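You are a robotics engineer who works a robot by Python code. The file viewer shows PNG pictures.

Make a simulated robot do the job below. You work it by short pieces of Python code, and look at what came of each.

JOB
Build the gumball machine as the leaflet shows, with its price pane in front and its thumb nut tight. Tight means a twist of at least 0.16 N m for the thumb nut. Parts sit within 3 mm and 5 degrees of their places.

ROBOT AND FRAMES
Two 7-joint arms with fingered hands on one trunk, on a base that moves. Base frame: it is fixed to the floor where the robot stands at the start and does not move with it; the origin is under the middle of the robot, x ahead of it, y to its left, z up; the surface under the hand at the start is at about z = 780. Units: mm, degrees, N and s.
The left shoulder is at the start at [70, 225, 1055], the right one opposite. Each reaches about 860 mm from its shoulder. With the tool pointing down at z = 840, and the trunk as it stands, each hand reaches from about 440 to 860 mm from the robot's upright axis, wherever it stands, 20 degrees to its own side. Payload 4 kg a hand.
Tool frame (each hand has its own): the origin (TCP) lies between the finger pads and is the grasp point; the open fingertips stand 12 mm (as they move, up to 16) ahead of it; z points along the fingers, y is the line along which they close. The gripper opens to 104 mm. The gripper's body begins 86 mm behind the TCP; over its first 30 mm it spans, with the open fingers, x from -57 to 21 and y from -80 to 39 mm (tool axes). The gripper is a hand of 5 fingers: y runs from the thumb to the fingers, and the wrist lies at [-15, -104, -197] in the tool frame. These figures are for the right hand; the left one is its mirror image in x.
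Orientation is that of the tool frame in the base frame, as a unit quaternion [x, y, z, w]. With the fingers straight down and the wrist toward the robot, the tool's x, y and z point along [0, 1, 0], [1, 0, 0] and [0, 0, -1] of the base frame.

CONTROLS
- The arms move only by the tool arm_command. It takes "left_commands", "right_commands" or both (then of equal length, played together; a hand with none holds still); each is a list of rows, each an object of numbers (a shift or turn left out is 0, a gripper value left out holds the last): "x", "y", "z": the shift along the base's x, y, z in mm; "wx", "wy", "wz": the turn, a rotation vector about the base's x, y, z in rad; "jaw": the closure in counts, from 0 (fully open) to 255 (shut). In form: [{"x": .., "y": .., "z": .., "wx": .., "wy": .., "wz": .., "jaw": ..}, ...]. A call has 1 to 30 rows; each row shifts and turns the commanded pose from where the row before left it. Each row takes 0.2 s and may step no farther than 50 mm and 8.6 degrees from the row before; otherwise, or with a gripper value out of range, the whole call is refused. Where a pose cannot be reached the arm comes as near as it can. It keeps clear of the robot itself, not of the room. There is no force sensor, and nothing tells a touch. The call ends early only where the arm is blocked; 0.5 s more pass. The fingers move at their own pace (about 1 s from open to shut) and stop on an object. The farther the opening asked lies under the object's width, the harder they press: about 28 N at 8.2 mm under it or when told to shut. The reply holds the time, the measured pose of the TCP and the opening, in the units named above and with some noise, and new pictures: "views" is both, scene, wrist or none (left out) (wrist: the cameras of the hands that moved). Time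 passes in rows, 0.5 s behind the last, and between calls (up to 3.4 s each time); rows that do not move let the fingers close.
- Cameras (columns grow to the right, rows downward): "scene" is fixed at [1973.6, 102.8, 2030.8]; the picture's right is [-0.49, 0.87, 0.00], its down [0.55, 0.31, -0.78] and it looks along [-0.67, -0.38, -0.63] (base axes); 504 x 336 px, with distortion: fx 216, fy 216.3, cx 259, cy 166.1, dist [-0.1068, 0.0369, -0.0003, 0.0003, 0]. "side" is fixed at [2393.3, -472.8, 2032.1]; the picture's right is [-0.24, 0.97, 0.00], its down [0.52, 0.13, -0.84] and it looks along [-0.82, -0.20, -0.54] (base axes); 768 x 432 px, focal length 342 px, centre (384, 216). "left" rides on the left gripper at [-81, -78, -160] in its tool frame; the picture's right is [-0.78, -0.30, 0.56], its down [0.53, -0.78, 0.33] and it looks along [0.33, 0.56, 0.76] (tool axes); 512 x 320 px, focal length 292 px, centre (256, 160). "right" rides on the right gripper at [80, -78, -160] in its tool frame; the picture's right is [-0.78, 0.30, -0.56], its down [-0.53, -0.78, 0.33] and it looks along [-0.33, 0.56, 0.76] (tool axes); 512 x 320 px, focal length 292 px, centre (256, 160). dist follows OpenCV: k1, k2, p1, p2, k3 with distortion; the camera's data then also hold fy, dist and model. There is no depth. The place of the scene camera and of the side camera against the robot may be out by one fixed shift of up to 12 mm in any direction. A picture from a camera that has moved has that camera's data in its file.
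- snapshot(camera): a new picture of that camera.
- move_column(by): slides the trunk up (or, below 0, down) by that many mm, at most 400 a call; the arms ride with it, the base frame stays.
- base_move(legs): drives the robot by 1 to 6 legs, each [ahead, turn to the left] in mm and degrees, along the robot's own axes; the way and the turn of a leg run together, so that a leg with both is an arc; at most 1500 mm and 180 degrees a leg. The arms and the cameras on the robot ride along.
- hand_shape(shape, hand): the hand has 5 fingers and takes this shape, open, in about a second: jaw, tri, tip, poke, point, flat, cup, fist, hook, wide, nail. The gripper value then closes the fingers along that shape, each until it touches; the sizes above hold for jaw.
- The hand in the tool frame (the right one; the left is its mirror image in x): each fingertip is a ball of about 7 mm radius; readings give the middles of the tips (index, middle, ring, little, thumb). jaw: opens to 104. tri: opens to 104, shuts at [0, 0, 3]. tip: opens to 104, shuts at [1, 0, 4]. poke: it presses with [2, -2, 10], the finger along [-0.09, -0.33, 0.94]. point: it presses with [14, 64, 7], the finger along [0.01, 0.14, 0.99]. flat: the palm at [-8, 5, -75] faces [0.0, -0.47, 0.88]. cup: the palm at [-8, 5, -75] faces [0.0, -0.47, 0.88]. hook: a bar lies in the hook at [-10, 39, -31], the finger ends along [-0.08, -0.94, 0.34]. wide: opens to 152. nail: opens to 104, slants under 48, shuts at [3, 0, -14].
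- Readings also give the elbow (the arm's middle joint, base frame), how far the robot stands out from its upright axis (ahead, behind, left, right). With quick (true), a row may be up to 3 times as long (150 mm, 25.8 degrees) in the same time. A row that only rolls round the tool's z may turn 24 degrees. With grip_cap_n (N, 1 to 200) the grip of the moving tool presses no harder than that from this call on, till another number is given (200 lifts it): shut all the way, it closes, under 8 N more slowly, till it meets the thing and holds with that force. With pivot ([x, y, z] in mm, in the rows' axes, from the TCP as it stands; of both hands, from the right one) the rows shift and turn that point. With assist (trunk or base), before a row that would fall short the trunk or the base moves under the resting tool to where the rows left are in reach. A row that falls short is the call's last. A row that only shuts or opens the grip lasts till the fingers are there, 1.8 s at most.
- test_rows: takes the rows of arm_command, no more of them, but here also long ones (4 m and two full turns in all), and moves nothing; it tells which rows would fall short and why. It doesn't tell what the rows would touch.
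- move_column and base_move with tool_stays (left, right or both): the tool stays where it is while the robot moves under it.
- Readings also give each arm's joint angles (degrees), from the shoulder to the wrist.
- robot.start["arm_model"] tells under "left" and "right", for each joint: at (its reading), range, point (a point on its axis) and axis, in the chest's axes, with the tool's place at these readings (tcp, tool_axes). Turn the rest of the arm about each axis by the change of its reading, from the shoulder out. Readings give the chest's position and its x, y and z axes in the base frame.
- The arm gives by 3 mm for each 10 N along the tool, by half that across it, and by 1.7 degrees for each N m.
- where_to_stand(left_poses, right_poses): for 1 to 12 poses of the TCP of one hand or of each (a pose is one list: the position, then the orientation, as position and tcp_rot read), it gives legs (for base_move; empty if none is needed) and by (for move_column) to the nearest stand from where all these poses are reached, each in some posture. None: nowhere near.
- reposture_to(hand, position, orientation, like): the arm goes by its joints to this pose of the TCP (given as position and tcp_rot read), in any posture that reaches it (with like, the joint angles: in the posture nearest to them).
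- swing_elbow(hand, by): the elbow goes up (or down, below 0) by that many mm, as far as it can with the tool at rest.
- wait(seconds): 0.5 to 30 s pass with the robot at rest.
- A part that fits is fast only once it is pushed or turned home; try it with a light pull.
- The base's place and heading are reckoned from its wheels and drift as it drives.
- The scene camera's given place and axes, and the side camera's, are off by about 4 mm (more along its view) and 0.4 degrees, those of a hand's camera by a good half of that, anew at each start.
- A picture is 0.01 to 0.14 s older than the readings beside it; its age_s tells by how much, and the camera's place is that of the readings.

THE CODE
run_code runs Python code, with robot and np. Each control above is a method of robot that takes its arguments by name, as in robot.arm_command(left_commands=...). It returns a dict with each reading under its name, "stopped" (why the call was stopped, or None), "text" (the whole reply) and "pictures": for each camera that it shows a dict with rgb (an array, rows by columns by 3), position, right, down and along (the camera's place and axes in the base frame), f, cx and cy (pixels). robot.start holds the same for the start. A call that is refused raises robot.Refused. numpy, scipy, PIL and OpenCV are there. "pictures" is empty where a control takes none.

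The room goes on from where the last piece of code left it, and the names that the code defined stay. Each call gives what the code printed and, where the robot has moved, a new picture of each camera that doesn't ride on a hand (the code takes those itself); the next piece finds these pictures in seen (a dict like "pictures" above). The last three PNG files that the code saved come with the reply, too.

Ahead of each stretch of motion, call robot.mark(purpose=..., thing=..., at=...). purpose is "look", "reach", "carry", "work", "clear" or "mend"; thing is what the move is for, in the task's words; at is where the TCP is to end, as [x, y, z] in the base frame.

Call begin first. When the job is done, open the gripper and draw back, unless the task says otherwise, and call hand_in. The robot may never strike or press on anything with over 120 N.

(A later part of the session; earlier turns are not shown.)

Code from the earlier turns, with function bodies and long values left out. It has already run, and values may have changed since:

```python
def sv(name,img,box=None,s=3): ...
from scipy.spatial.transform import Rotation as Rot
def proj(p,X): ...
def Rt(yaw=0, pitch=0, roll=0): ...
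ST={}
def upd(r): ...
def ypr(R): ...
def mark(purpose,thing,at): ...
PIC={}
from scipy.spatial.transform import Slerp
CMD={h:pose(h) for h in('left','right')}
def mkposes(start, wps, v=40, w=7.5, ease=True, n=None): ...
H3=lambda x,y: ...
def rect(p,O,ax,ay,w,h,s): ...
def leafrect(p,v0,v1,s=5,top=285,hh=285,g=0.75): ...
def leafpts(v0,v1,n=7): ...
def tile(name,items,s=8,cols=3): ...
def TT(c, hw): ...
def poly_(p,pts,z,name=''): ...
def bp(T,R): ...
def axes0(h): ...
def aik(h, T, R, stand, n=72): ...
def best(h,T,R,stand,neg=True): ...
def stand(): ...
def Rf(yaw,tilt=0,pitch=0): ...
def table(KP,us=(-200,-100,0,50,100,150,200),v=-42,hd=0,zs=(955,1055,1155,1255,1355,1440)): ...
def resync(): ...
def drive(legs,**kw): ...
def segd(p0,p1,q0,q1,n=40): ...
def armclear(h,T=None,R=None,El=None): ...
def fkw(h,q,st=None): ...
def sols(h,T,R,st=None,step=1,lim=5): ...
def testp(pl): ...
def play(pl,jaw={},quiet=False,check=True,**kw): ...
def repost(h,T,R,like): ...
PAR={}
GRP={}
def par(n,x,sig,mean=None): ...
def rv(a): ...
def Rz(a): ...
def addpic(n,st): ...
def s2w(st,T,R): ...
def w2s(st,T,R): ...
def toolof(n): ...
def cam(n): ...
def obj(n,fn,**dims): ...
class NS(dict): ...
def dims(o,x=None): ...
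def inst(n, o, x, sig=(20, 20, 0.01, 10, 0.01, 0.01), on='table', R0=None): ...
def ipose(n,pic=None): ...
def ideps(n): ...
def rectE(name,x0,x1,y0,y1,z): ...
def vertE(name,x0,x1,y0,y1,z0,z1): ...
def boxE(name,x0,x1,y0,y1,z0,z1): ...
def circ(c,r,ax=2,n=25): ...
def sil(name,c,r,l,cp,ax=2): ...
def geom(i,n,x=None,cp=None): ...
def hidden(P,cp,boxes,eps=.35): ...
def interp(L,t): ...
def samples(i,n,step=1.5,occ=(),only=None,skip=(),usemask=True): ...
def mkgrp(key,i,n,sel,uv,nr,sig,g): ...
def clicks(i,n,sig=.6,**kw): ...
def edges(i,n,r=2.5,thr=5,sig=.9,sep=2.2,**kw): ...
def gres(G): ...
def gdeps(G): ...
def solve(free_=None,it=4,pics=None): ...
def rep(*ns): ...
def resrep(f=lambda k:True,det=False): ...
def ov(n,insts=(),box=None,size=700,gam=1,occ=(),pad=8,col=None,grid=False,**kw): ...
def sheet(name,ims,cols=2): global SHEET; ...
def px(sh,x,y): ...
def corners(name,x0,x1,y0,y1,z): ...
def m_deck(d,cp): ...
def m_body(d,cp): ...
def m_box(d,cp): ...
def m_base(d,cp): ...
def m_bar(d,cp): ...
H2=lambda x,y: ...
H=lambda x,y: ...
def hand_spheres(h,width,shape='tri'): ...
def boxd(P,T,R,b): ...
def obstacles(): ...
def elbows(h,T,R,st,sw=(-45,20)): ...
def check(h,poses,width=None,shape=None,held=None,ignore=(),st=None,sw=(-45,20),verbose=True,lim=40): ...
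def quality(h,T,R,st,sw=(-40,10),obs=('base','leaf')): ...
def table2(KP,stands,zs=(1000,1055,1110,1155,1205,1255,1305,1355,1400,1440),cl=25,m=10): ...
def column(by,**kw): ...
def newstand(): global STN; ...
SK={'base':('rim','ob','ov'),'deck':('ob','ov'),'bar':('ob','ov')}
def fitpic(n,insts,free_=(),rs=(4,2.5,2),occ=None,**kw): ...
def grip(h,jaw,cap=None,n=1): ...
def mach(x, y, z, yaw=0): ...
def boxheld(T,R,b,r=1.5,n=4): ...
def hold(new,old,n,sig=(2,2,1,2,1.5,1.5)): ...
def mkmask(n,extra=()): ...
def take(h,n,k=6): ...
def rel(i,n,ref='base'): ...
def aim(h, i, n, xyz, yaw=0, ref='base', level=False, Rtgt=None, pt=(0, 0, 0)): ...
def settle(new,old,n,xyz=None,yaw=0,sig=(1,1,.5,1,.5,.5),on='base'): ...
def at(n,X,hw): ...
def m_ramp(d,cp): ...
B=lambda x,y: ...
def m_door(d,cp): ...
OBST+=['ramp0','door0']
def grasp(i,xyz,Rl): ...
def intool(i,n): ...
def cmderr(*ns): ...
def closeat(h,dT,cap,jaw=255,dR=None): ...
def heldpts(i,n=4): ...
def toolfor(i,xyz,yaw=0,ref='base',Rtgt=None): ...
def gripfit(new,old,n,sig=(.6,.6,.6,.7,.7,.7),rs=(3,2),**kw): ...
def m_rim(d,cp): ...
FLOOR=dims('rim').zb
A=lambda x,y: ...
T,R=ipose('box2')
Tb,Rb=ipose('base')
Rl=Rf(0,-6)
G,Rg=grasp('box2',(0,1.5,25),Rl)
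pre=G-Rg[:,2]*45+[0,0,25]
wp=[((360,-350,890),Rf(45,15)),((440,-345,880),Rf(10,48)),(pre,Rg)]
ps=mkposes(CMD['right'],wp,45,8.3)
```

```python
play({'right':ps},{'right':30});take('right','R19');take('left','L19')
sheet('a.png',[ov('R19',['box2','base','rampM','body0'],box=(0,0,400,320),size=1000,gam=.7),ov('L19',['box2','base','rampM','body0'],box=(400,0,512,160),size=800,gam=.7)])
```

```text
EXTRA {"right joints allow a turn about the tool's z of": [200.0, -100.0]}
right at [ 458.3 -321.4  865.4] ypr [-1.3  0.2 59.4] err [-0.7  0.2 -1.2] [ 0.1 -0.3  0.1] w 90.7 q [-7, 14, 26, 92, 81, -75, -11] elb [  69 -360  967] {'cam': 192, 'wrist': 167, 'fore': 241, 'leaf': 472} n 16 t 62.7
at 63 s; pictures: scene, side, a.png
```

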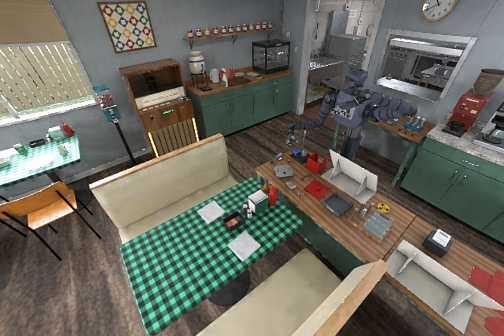

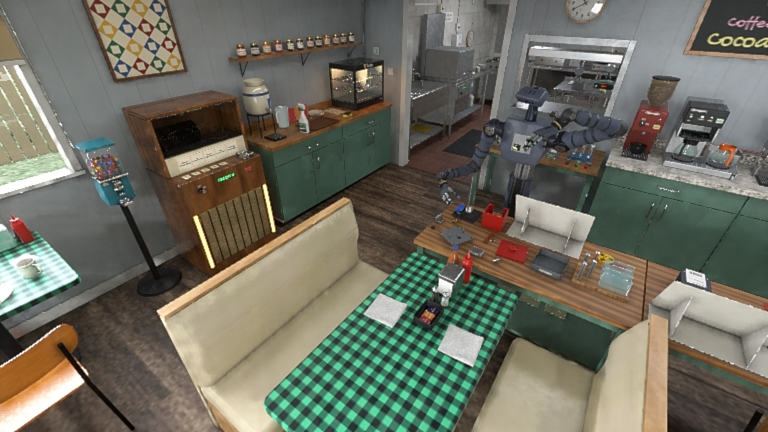

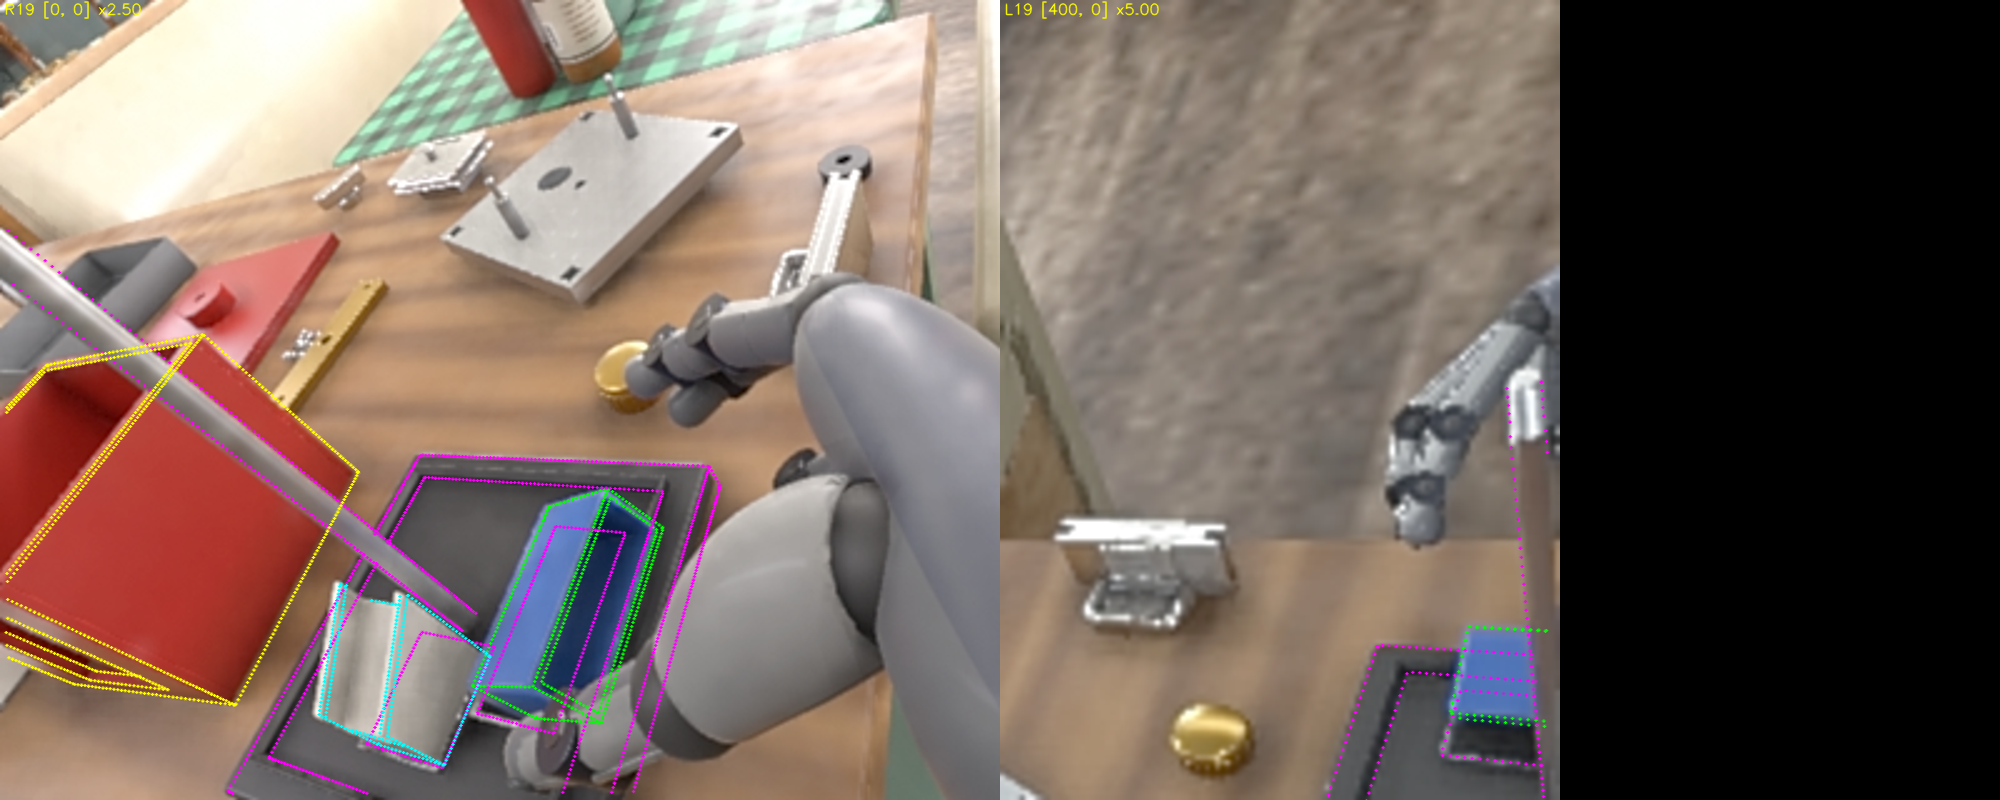

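```python
SK['body']=('ob',);SK['box']=('it',)
fitpic('R19',['base','deck0','body0','rampM','box2'],['p_box2'],rs=(4,2.5,2))
def corr(h,n):
    # commanded minus seen position at picture n (reckoned frame)
    return PIC[n]['cmd'][0]-w2s(PIC[n]['st'],*toolof(n))[0]
G,Rg=grasp('box2',(0,1.5,25),Rl);G=G+corr('right','R19');print(G)
ps=mkposes(CMD['right'],[(G-Rg[:,2]*22+[0,0,4],Rg),(G,Rg)],25);check('right',ps,width=88,sw=(-70,20),lim=20)
play({'right':ps});take('right','R20');fitpic('R20',['base','deck0','body0','rampM'],rs=(3,2));print(intool('box2','R20'))
sheet('a.png',[ov('R20',['box2'],size=600,pad=25,gam=.7)])
```

```text
('base', 'R19', 'e') 631 med|r| 0.35 ; ('deck0', 'R19', 'e') 208 med|r| 0.09 ; ('body0', 'R19', 'e') 253 med|r| 0.30 ; ('rampM', 'R19', 'e') 172 med|r| 0.13 ; ('box2', 'R19', 'e') 157 med|r| 0.22 ; 
pic_R19 [ 0.01 -0.02 -1.03 -0.15 -0.05 -0.  ] +- [0.69 0.69 0.19 0.04 0.02 0.09]
st_4 [-0.26 -0.14  0.1 ] +- [0.71 0.71 0.09]
p_box2 [  6.63 -37.71  28.07   0.11  67.49   0.71] +- [0.22 0.15 0.19 0.19 0.24 0.29]
[ 460.56 -282.38  820.35]
check 4 {'hand-box2': (9, 3, 11), 'hand-table': (12, 3, 23), 'hand-base': (9, 3, 19)}
EXTRA {"right joints allow a turn about the tool's z of": [190.0, -80.0]}
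right at [ 461.3 -282.5  819.6] ypr [-1.2 -0.6 61.7] err [ 0.7 -0.1 -0.7] [ 0.3  0.  -0.1] w 90.7 q [-7, 12, 20, 85, 82, -69, -17] elb [  71 -346  960] {'cam': 160, 'wrist': 130, 'fore': 208, 'leaf': 446} n 4 t 63.9
('base', 'R20', 'e') 524 med|r| 0.34 ; ('deck0', 'R20', 'e') 228 med|r| 0.10 ; ('body0', 'R20', 'e') 231 med|r| 0.30 ; ('rampM', 'R20', 'e') 229 med|r| 0.11 ; 
pic_R20 [ 0.21  0.24 -1.07 -0.14 -0.06 -0.05] +- [0.08 0.13 0.13 0.04 0.02 0.03]
st_4 [-0.26 -0.14  0.09] +- [0.04 0.06 0.02]
(array([ 1.35,  1.91, 25.22]), array([-0.02,  0.19, -5.93]))
at 64 s; pictures: scene, side, a.png
```

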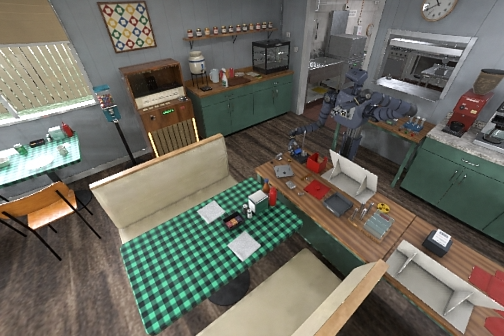

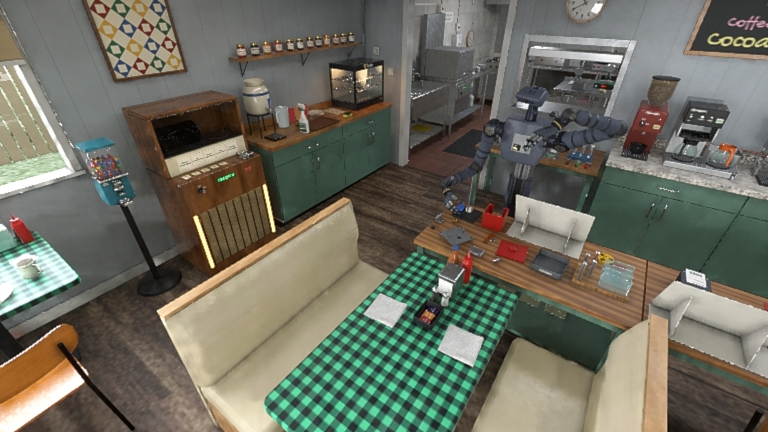

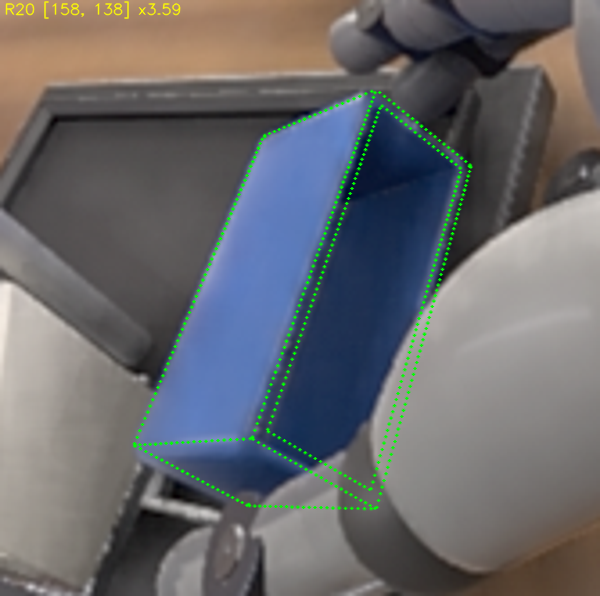

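```python
closeat('right',np.array([-1.0,-.3,-.3]),12,dR=rv(Rz(-1.6)@[3.5,0,0]))
take('right','R21');fitpic('R21',['base','deck0','body0','rampM'],rs=(3,2))
hold('boxH2','box2','R21',sig=(1,1,1,1.5,1.5,1.5))
for r_ in(3,2): edges('boxH2','R21',r=r_,skip=('it',));solve(['p_boxH2'],it=2)
print(intool('boxH2','R21'));OBST.remove('box2')
d=dims('base');bx,by=(d.x2+d.x3)/2,(d.y2+d.y3)/2
def rollx(a): return rv([a,0,0])
wp=[toolfor('boxH2',(6.5,-40,36),Rtgt=rollx(64)),toolfor('boxH2',(6.2,-40,35),Rtgt=rollx(35)),toolfor('boxH2',(bx,by-1,FLOOR+11),Rtgt=rollx(3))]
ps=mkposes(CMD['right'],wp,30,8);r=check('right',ps,width=68,held=heldpts('boxH2'),sw=(-70,20),lim=20);print(ypr(ps[-1][1]))
if r['hand-base'][0]>6:
    play({'right':ps});take('right','R22')
    for r_ in(3,2): edges('base','R22',r=r_,occ=['boxH2','rampM'],skip=SK['base']);edges('rampM','R22',r=2,skip=('ob',));edges('boxH2','R22',r=2,occ=['base'],skip=('it',));solve(['pic_R22','p_boxH2'],it=2)
    print(rel('boxH2','R22'))
    sheet('a.png',[ov('R22',['boxH2','base','rampM'],box=(100,130,300,310),size=800,gam=.7)])
```

```text
right w 64.1 [[9.6, 39.4, 4.1], [-8.3, 39.3, 3.7], [-24.3, -7.3, -57.8], [-36.2, -8.1, -64.0], [-0.3, -40.7, 3.0]] t 65.6 None
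('base', 'R21', 'e') 481 med|r| 0.36 ; ('deck0', 'R21', 'e') 221 med|r| 0.11 ; ('body0', 'R21', 'e') 275 med|r| 0.34 ; ('rampM', 'R21', 'e') 223 med|r| 0.14 ; 
pic_R21 [-0.3  -0.51 -1.55 -0.13 -0.15 -0.03] +- [0.08 0.14 0.13 0.05 0.02 0.02]
st_4 [-0.26 -0.15  0.09] +- [0.03 0.04 0.01]
(array([-0.29,  2.46, 25.48]), array([-0.02,  1.63, -4.05]))
check 10 {'hand-table': (19, 0, 23), 'hand-base': (10, 9, 4), 'held-base': (8, 0, ''), 'held-rampM': (11, 9, ''), 'hand-rampM': (16, 9, 11)}
[-1.73  1.63 -1.05]
EXTRA {"right joints allow a turn about the tool's z of": [30.0, -240.0]}
right at [ 458.6 -260.   832.2] ypr [-1.7  1.7 -1.2] err [-0.5  0.8  1. ] [-0.2 -0.   0.1] w 63.8 q [-10, 12, -9, 118, 0, -69, 15] elb [  54 -332  955] {'cam': 60, 'wrist': 19, 'fore': 61, 'leaf': 294} n 10 t 68.2
(array([  6.92, -38.76,  26.79]), array([-0.05, -0.52,  3.  ]))
at 68 s; pictures: scene, side, a.png
```

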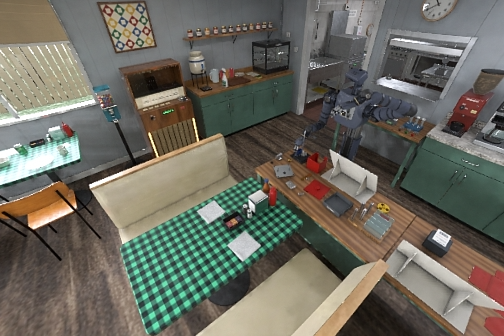

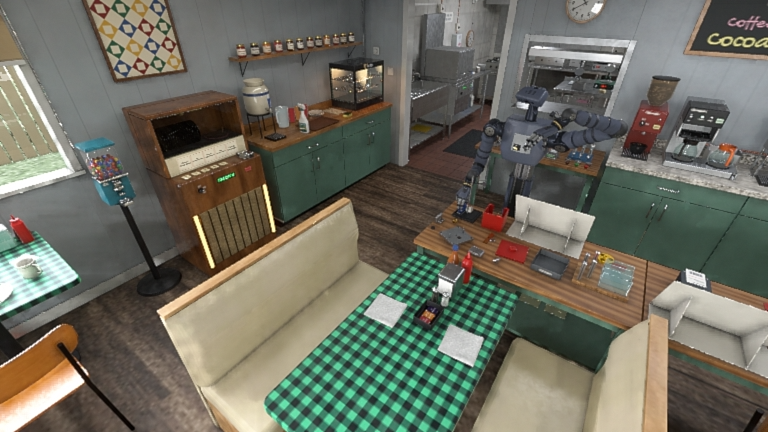

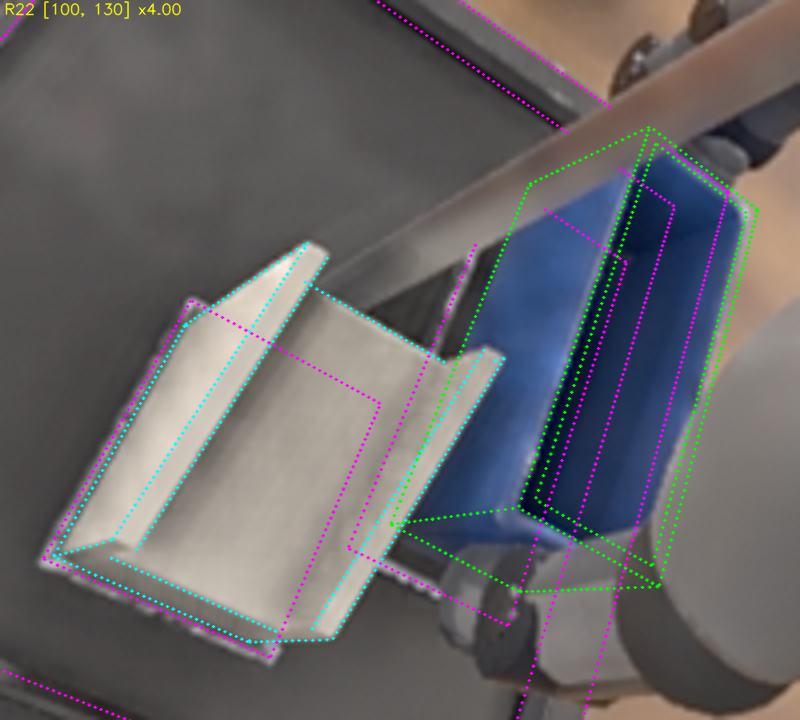

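```python
hold('boxH3','boxH2','R22',sig=(1.5,1.5,1.5,3,3,3));GRP.pop(('boxH2','R22','e'))
clicks('boxH3','R22',tFL=px('a',503,519),tBR=px('a',751,211),bFL=px('a',403,538));solve(['p_boxH3'],it=3)
for r_ in(2,1.5): edges('boxH3','R22',r=r_,occ=['base','rampM']);solve(['p_boxH3'],it=2)
print(rel('boxH3','R22'));resrep(lambda k:k[0]=='boxH3',True)
sheet('a.png',[ov('R22',['boxH3'],size=600,gam=.7)])
```

```text
(array([  5.57, -39.7 ,  26.34]), array([ 0.53, -1.12, -0.4 ]))
('boxH3', 'R22', 'c') 6 med|r| 0.22 [-0.2 -0.1  0.3  0.  -3.5 -0.3]; ('boxH3', 'R22', 'e') {'otF': (-0.78, 12), 'otR': (1.14, 6), 'otL': (-0.64, 41), 'obF': (0.18, 7), 'obL': (0.28, 20), 'ovFL': (-0.88, 2), 'itF': (0.24, 11), 'itR': (-1.04, 12), 'itL': (0.45, 54)}
at 68 s; pictures: a.png
```

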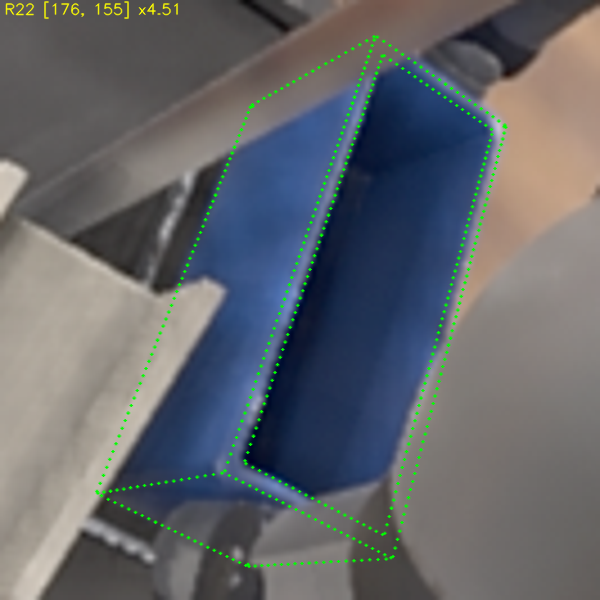

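```python
B_=aim('right','boxH3','R22',(bx,by-.3,FLOOR-.5));T,R=CMD['right'];print(B_[0]-T)
play({'right':[((T+B_[0])/2*[0,0,1]+B_[0]*[1,1,0],B_[1]),B_]})
grip('right',55)
T,R=CMD['right'];mark('clear','coin box',T+[-20,-15,80])
play({'right':mkposes(CMD['right'],[(T+[0,-2,35],R),(T+[-25,-18,85],Rt(8))],40)});take('right','R23')
OBST.append('boxM')
sheet('a.png',[ov('R23',['base','boxM','rampM'],box=(50,130,280,320),size=800,gam=.7)])
```

```text
[  0.38   0.2  -11.34]
EXTRA {"right joints allow a turn about the tool's z of": [30.0, -230.0]}
right at [ 459.1 -259.9  821.6] ypr [-2.2  1.5 -1.3] err [-0.4  0.8  1.8] [-0.2  0.1  0.1] w 63.8 q [-11, 12, -9, 117, -1, -67, 16] elb [  50 -332  958] {'cam': 59, 'wrist': 18, 'fore': 59, 'leaf': 291} n 2 t 68.9
right w 81.9 [[9.0, 47.3, 4.1], [-9.4, 48.3, 4.4], [-25.1, -6.9, -58.4], [-35.9, -7.8, -61.9], [0.1, -49.1, 2.5]] t 70.4 None {}
EXTRA {"right joints allow a turn about the tool's z of": [70.0, -230.0]}
right at [ 432.2 -278.3  906.2] ypr [ 8.1 -0.1 -0.3] err [-2.3  0.4  1.4] [-0.3  0.   0.1] w 81.9 q [-10, 20, -3, 131, 17, -82, 8] elb [  59 -384  972] {'cam': 87, 'wrist': 53, 'fore': 96, 'leaf': 349} n 4 t 71.7
at 72 s; pictures: scene, side, a.png
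```

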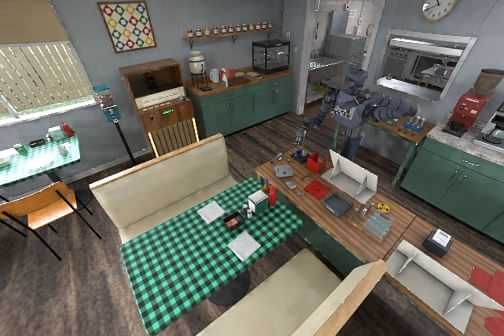

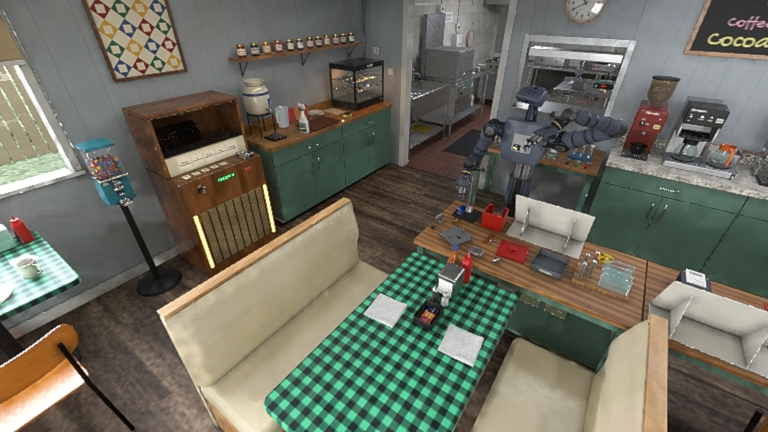

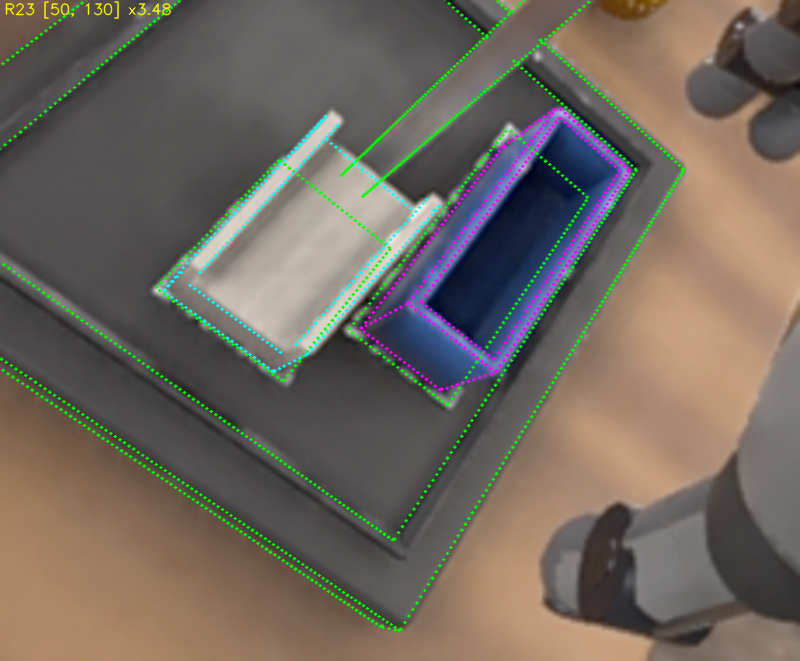

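```python
fitpic('R23',['base','boxM','rampM','deck0','body0'],['p_boxM','p_rampM'],rs=(2.5,2));solve(it=2);rep('cam_right','table','p_base','p_body0','d_body','p_boxM','p_rampM')
Rl=Rf(90,-40);G,Rg=grasp('body0',(12,-60.4,78),Rl);print(G,ypr(Rg))
wp=[((405,-270,935),Rf(40,-15)),((400,-190,950),Rf(75,-32)),(G+[-15,0,85],Rg),(G+[-2,0,55],Rg)]
ps=mkposes(CMD['right'],wp,45,8.3);check('right',ps,width=60,shape='jaw',sw=(-80,20),lim=45);check('right',[(G+[0,0,z],Rg) for z in(40,20,0)],width=34,shape='jaw',sw=(-80,20));check('right',[(G,Rg)],width=5,shape='jaw',sw=(-80,20))
Tb,Rb=mach(12,-60.4,FLOOR+78);Rp=Rb@Rl
car=[(G+[0,0,150],Rg),(G+[0,-30,310],Rg),(Tb+[0,0,295],Rp),(Tb+[0,0,150],Rp),(Tb,Rp)]
print(testp({'right':ps+[(G,Rg)]+mkposes((G,Rg),car,45)}))
```

```text
('base', 'R23', 'e') 893 med|r| 0.31 ; ('boxM', 'R23', 'e') 164 med|r| 0.37 ; ('rampM', 'R23', 'e') 179 med|r| 0.30 ; ('deck0', 'R23', 'e') 140 med|r| 0.17 ; ('body0', 'R23', 'e') 59 med|r| 0.31 ; 
pic_R23 [ 0.26  0.27 -1.62 -0.02 -0.16 -0.03] +- [0.1  0.04 0.16 0.02 0.04 0.03]
st_4 [-0.23 -0.1   0.09] +- [0.02 0.03 0.01]
p_boxM [  5.65 -38.93  15.88  -0.41   0.58   0.63] +- [0.33 0.18 0.47 0.28 0.3  0.42]
p_rampM [-29.56   0.65  16.23  -0.06   0.2   -0.58] +- [0.08 0.08 0.04 0.1  0.11 0.14]
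cam_right [ 1.13  0.11 -0.75  0.08  0.43 -0.12  0.04] +- [0.24 0.3  0.43 0.03 0.03 0.04 0.04]
table [779.95] +- [0.38]
p_base [ 454.59 -221.83    0.     -1.52    0.      0.  ] +- [0.35 0.37 0.01 0.06 0.01 0.01]
p_body0 [466.02 -32.27   0.     4.49   0.     0.  ] +- [0.38 0.41 0.01 0.06 0.01 0.01]
d_body a=62.55(0.07) w=4.55(0.04) h=108.97(0.15) s=30.34(0.09) sb=11.29(0.21)
p_boxM [  5.6  -38.9   15.87  -0.39   0.58   0.66] +- [0.34 0.19 0.47 0.28 0.3  0.42]
p_rampM [-29.65   0.67  15.93  -0.04   0.13  -0.28] +- [0.13 0.1  0.21 0.11 0.12 0.24]
[482.81 -91.99 857.95] [ 94.4  -0.  -40. ]
check 14 {'hand-base': (-5, 6, 26), 'NOIK': [8], 'hand-body0': (31, 13, 16), 'arm-base': (28, 13, '')}
check 3 {'hand-base': (29, 0, 1), 'hand-body0': (11, 2, 6), 'arm-base': (26, 2, '')}
check 1 {'hand-base': (29, 0, 1), 'hand-body0': (0, 0, 16), 'arm-base': (26, 0, '')}
True
at 72 s; pictures: scene, side
```

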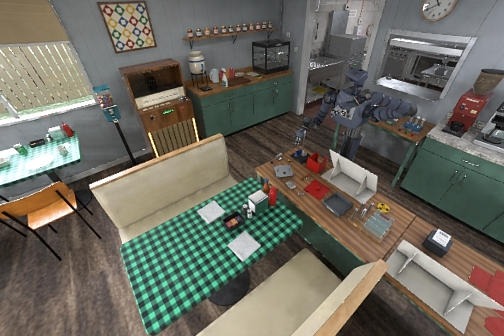

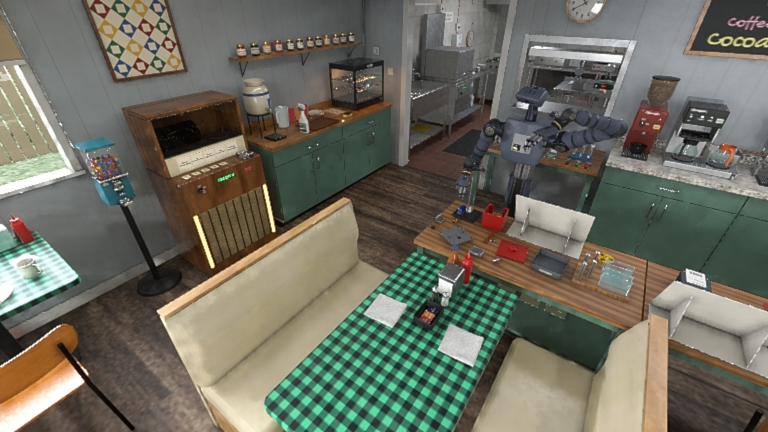

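```python
wp=[((385,-275,900),Rf(30,-6)),((362,-200,900),Rf(58,-18)),((405,-125,930),Rf(82,-33)),(G+[-4,0,62],Rg)]
ps=mkposes(CMD['right'],wp,45,8.3);r=check('right',ps,width=70,shape='jaw',sw=(-100,20),lim=45);ok=testp({'right':ps+[(G,Rg)]+mkposes((G,Rg),car,45)})
if ok and min(v[0] for k,v in r.items() if k!='NOIK')>12:
    mark('reach','body',G);upd(robot.hand_shape(shape='jaw',hand='right'))
    play({'right':ps},{'right':165});take('right','R24');print(ST['right_fingertips']);fitpic('R24',['body0'],rs=(3,2))
    sheet('a.png',[ov('R24',['body0'],box=(0,0,512,320),size=1000,gam=.8)])
```

```text
check 13 {'hand-base': (19, 1, 18), 'hand-body0': (26, 9, 16), 'arm-base': (30, 12, '')}
EXTRA {"right joints allow a turn about the tool's z of": [60.0, -230.0]}
right at [480.5 -90.5 920.4] ypr [ 94.4  -0.2 -39.9] err [1.7 1.5 0.5] [-0.2  0.1  0. ] w 38.0 q [14, 31, -40, 121, 37, -56, -58] elb [ 174 -426 1005] {'cam': 50, 'wrist': 26, 'fore': 25, 'leaf': 234} n 13 t 76.0
[[6.1, 25.0, 3.9], [-11.3, 26.0, 3.5], [-28.3, 25.9, 0.3], [-43.0, 27.5, -12.0], [0.0, -27.6, 3.2]]
('body0', 'R24', 'e') 900 med|r| 0.44 ; 
pic_R24 [-0.81  0.06 -0.28 -0.04  0.15 -0.18] +- [0.1  0.1  0.11 0.05 0.04 0.04]
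st_4 [0.1  0.4  0.09] +- [0.01 0.02 0.01]
at 76 s; pictures: scene, side, a.png
```

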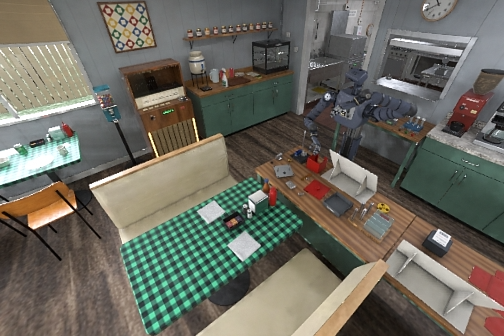

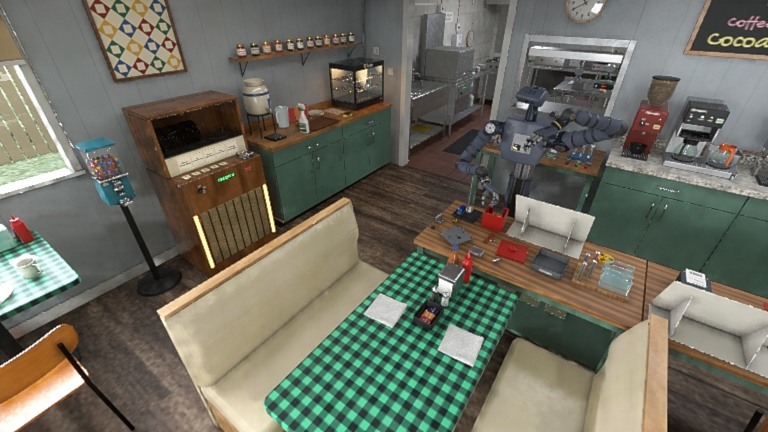

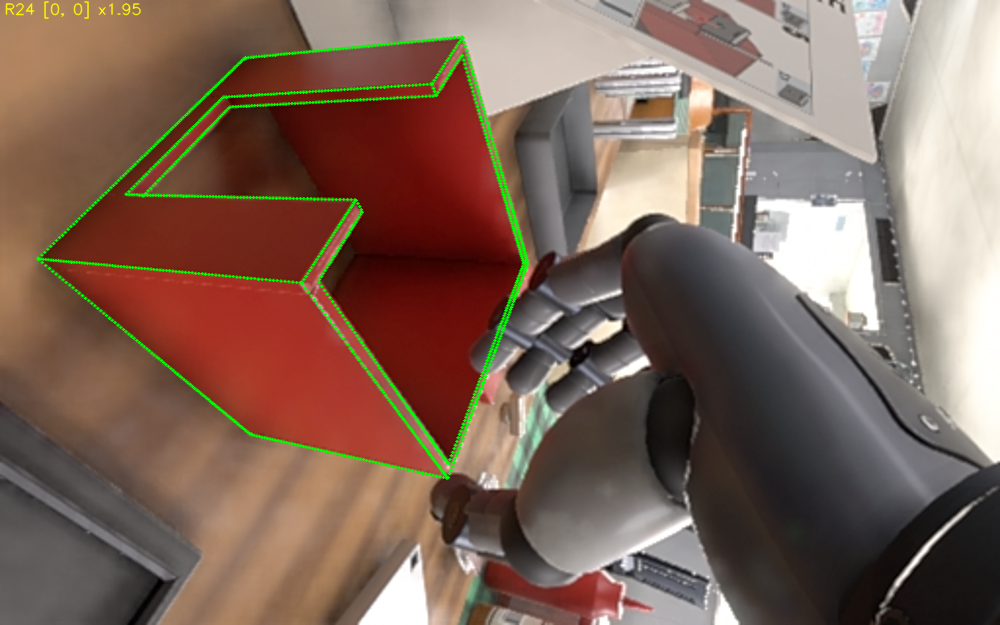

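```python
G,Rg=grasp('body0',(12,-60.3,78),Rl);G=G+corr('right','R24')
play({'right':mkposes(CMD['right'],[(G,Rg)],25)});take('right','R25');fitpic('R25',['body0','base'],rs=(3,2));p,a=intool('body0','R25');print(p,a)
if abs(p[0]-12)<4 and abs(p[1]+60.3)<3:
    closeat('right',Rz(4.4)@[0,-60.3-p[1],0],200);take('right','R26')
    edges('base','R26',skip=SK['base']);solve(['pic_R26'],it=2);PAR['pic_R26']['x'][:]=0
    gripfit('bodyH','body0','R26',sig=(3,3,3,6,6,6))
sheet('a.png',[ov('R25',['body0'],box=(0,0,400,320),size=800,gam=.8),ov('R26',['bodyH'],box=(0,0,400,320),size=800,gam=.8)])
```

```text
EXTRA {"right joints allow a turn about the tool's z of": [60.0, -220.0]}
right at [480.1 -92.  858.7] ypr [ 94.3  -0.1 -39.9] err [-1.4  1.2  1. ] [-0.1  0.1 -0.1] w 38.0 q [10, 31, -43, 112, 37, -46, -63] elb [ 157 -425  996] {'cam': 50, 'wrist': 25, 'fore': 25, 'leaf': 226} n 4 t 77.3
('body0', 'R25', 'e') 642 med|r| 0.33 ; ('base', 'R25', 'e') 157 med|r| 0.89 ; 
pic_R25 [-0.39 -0.29  0.03  0.04 -0.03 -0.16] +- [0.08 0.1  0.1  0.06 0.05 0.03]
st_4 [0.1  0.39 0.09] +- [0.01 0.01 0.01]
[  9.46 -60.16  79.31] [ 89.77  -0.04 -39.95]
right w 0.2 [[7.6, 4.7, 5.3], [-10.2, 5.0, 2.3], [-27.5, 5.8, 0.4], [-43.1, 1.4, -12.1], [0.1, -9.1, 2.2]] t 79.9 None
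moved by [ 0.28 -1.63  0.   -0.49  0.    0.  ]
('body0g', 'R26', 'e') 651 med|r| 0.37 ; 
TCP in part (array([ 11.04, -58.75,  78.15]), array([ 90.44,  -0.14, -39.81]))
at 80 s; pictures: scene, side, a.png
```

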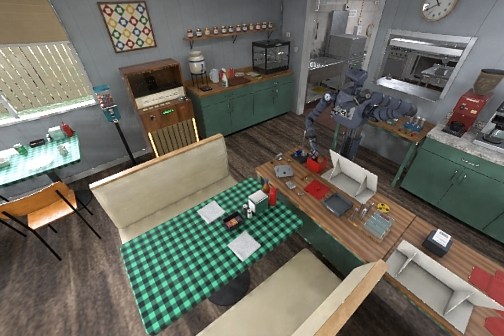

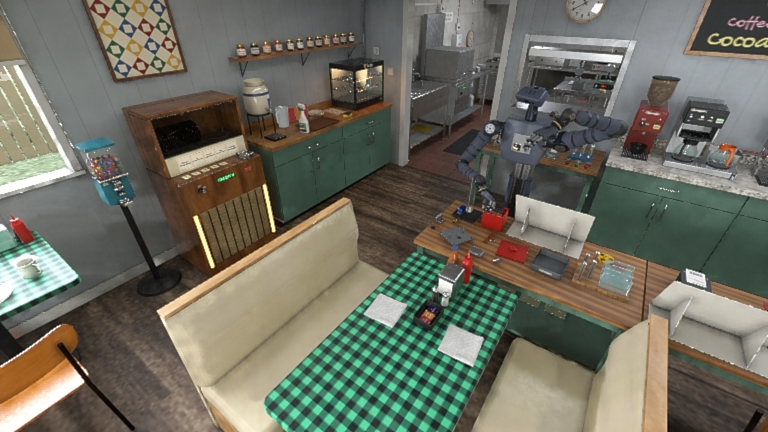

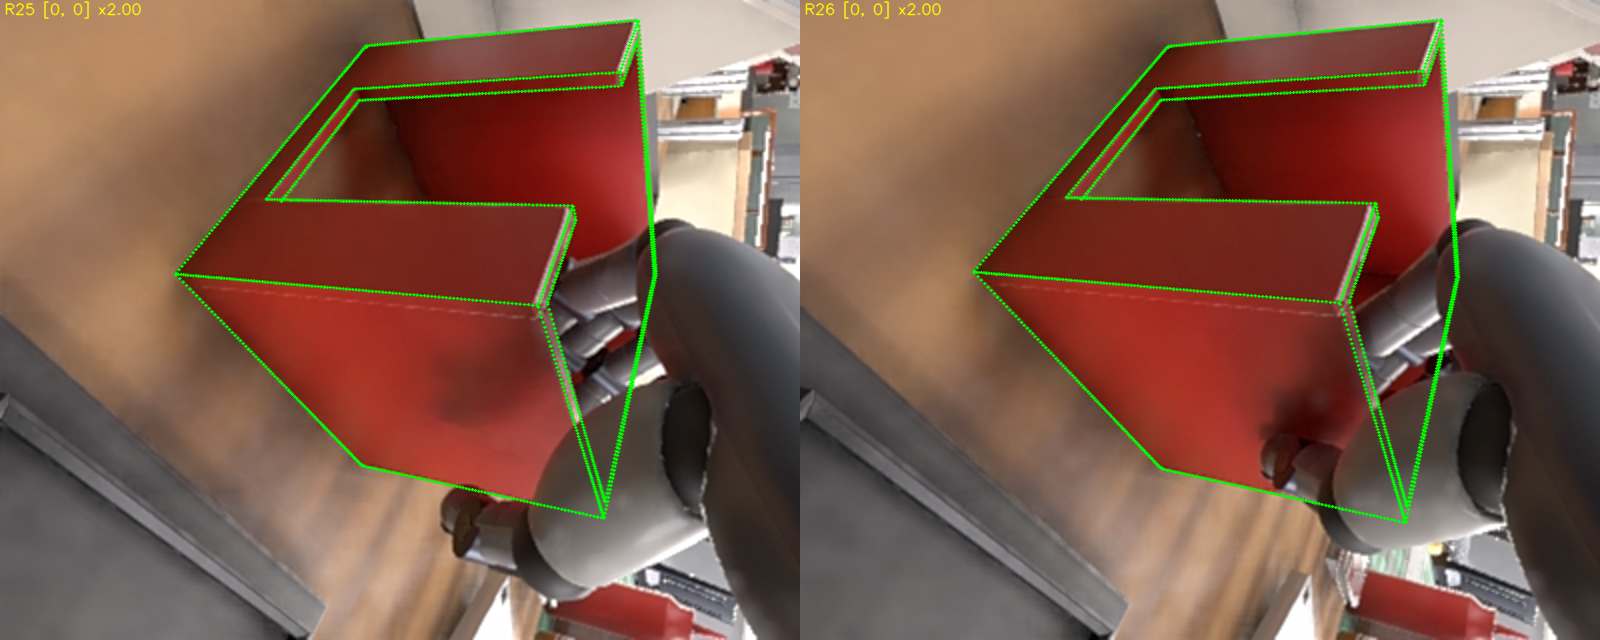

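```python
OBST.remove('body0');T,R=CMD['right'];mark('carry','body',Tb)
play({'right':mkposes(CMD['right'],[(T+[0,0,45],R)],18)});take('right','R27');print(ST['right_fingertips'])
def rehold(new,old,n,sig=(1.5,1.5,1.5,4,4,4),rs=(6,4,2.5,2),**kw):
    hold(new,old,n,sig);kw.setdefault('skip',())
    for r_ in rs: edges(new,n,r=r_,**kw);solve(['p_'+new],it=2)
    resrep(lambda k:k[0]==new);print('TCP in part',intool(new,n),'rel',rel(new,n))
rehold('bodyH2','bodyH','R27',sig=(10,10,10,8,8,8),rs=(10,8,6,4,2.5,2))
sheet('a.png',[ov('R27',['bodyH2'],box=(0,0,400,320),size=800,gam=.8)])
```

```text
EXTRA {"right joints allow a turn about the tool's z of": [70.0, -230.0]}
right at [481.6 -94.1 901.9] ypr [ 94.5  -0.2 -39.6] err [ 0.1 -0.7 -0.8] [-0.2  0.3  0.1] w 0.2 q [12, 31, -40, 118, 38, -53, -60] elb [ 168 -428  997] {'cam': 47, 'wrist': 22, 'fore': 22, 'leaf': 234} n 4 t 81.1
[[5.7, 5.2, 4.2], [-9.9, 5.9, 4.5], [-29.1, 7.1, 0.1], [-43.1, 0.5, -12.1], [0.2, -7.5, 2.1]]
('bodyH2', 'R27', 'e') 373 med|r| 0.32 ; 
TCP in part (array([ 19.  , -51.34,  67.79]), array([ 92.9 ,   1.74, -36.03])) rel (array([  6.35, 176.5 ,  51.36]), array([ 3.16, -3.77, -1.77]))
at 81 s; pictures: scene, side, a.png
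```

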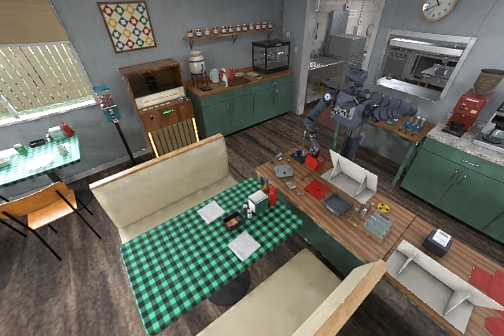

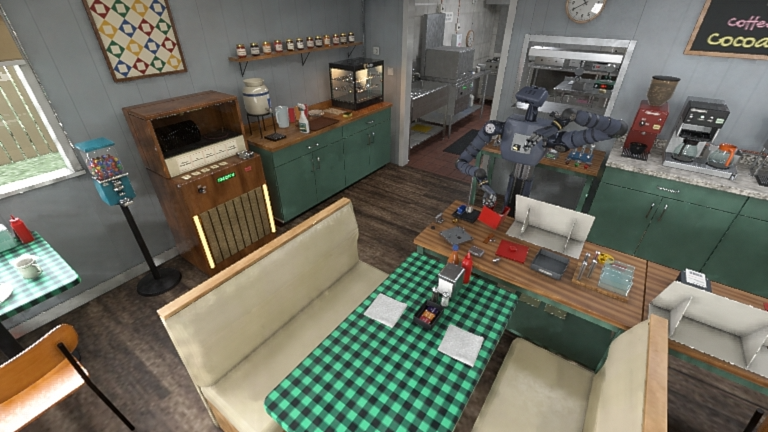

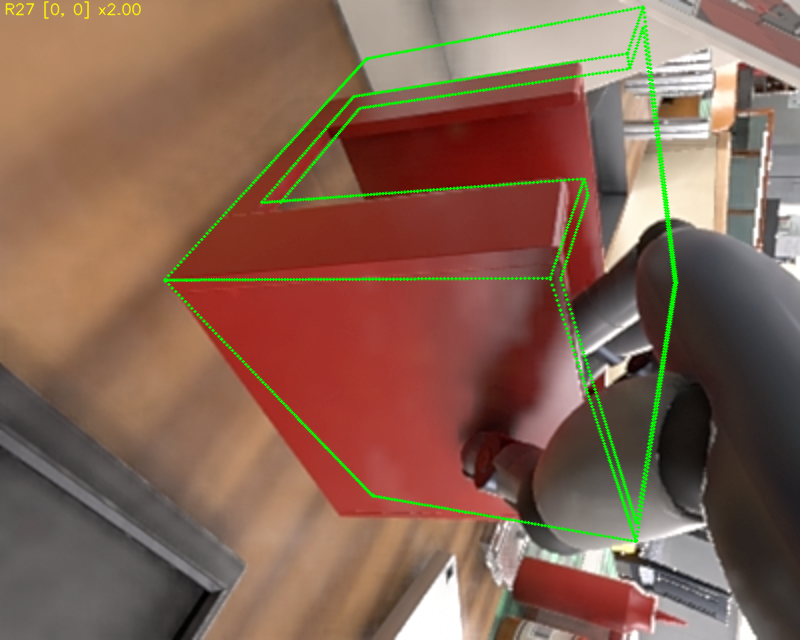

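```python
GRP.pop(('bodyH2','R27','e'));hold('bodyH2','bodyH','R27',sig=(30,30,30,30,30,30))
clicks('bodyH2','R27',bFR=A(168,278),tFR=A(553,246),sR=A(562,180),bBR=A(340,515),tFL=A(580,62),sL=A(578,90),bFL=A(330,97));solve(['p_bodyH2'],it=8)
for r_ in(3,2): edges('bodyH2','R27',r=r_);solve(['p_bodyH2'],it=2)
resrep(lambda k:k[0]=='bodyH2');print(intool('bodyH2','R27'),rel('bodyH2','R27'))
def cornersW(i,n):
    T,R=ipose(i,n);return {k:(T+R@v).round(1).tolist() for k,v in geom(i,n)['p'].items()}
print(cornersW('bodyH2','R27'));take('left','L27')
PIC['L27']['T_']=0;inst('tmp','body',[0]*6,1,on='world',R0=ipose('bodyH2','R27')[1]);PAR['p_tmp']['x'][:3]=ipose('bodyH2','R27')[0]
sheet('a.png',[ov('R27',['bodyH2'],box=(0,0,400,320),size=800,gam=.8),ov('L27',['tmp'],box=(372,90,512,250),size=640,gam=.8)])
```

```text
('bodyH2', 'R27', 'c') 14 med|r| 0.67 ; ('bodyH2', 'R27', 'e') 764 med|r| 0.28 ; 
(array([ 10.59, -60.38,  79.13]), array([ 99.04,  11.43, -40.82])) (array([ 16.09, 171.69,  31.97]), array([ -2.8 ,  -0.72, -11.67]))
{'tFR': [408.4, -84.9, 930.5], 'tFL': [418.0, 37.2, 905.2], 'tBR': [533.2, -94.3, 932.1], 'tBL': [542.7, 27.8, 906.8], 'bFR': [408.1, -107.0, 823.8], 'bFL': [417.6, 15.2, 798.5], 'bBR': [532.8, -116.4, 825.3], 'bBL': [542.4, 5.7, 800.0], 'sL': [415.5, 5.8, 911.7], 'sR': [410.9, -53.5, 924.0]}
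at 81 s; pictures: a.png
```

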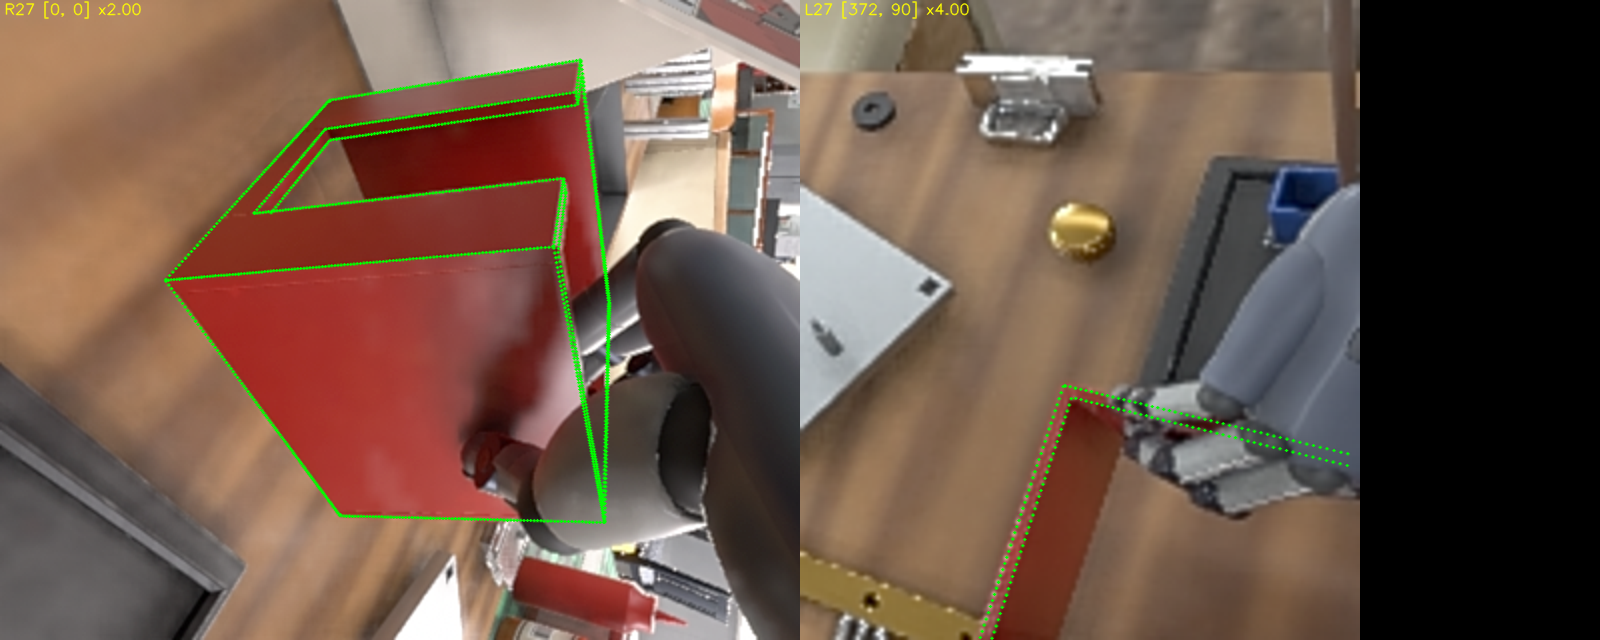

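```python
top=toolfor('bodyH2',(0,0,294+16));T,R=CMD['right'];print(top[0],ypr(top[1]))
Rm=Slerp([0,1],Rot.from_matrix([R,top[1]]))(.5).as_matrix()
wp=[(T+[-14,-4,90],R),(np.array([462,-102,1105.]),R),(np.array([464,-140,1170.]),Rm),(np.array([465,-215,top[0][2]+3]),top[1]),top]
ps=mkposes(CMD['right'],wp,38,5);r=check('right',ps,width=3,held=heldpts('bodyH2',6),sw=(-100,20),lim=45)
dn=toolfor('bodyH2',(0,0,FLOOR+20));check('right',mkposes(top,[dn],40),width=3,held=heldpts('bodyH2',6),sw=(-100,20),lim=45)
if testp({'right':ps+mkposes(top,[dn],45)}) and min(v[0] for k,v in r.items() if k!='NOIK')>9:
    play({'right':ps});take('right','R28');print(ST['right_fingertips'])
    sheet('a.png',[ov('R28',['bodyH2','base'],box=(0,0,400,320),size=900,gam=.8)])
```

```text
[ 463.38 -282.89 1169.08] [ 97.43  11.43 -40.82]
check 13 {'hand-base': (31, 0, 1), 'held-table': (37, 0, ''), 'held-leaf': (22, 0, ''), 'arm-base': (31, 0, ''), 'held-base': (21, 10, '')}
check 8 {'hand-base': (21, 7, 21), 'held-boxM': (5, 7, ''), 'held-base': (22, 7, ''), 'held-rampM': (9, 7, ''), 'held-table': (35, 7, '')}
EXTRA {"right joints allow a turn about the tool's z of": [50.0, -170.0]}
right at [ 463.4 -282.6 1167.9] ypr [ 97.5  11.1 -40.7] err [ 0.   0.3 -1.2] [-0.4  0.   0.1] w 0.2 q [17, 45, 15, 128, 96, -85, -67] elb [ 177 -506 1069] {'cam': 243, 'wrist': 169, 'fore': 254, 'leaf': 515} n 13 t 84.3
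[[6.0, 4.0, 4.1], [-9.9, 5.9, 4.5], [-29.1, 7.1, 0.1], [-43.1, 0.5, -12.1], [-0.8, -8.7, 2.2]]
at 84 s; pictures: scene, side, a.png
```

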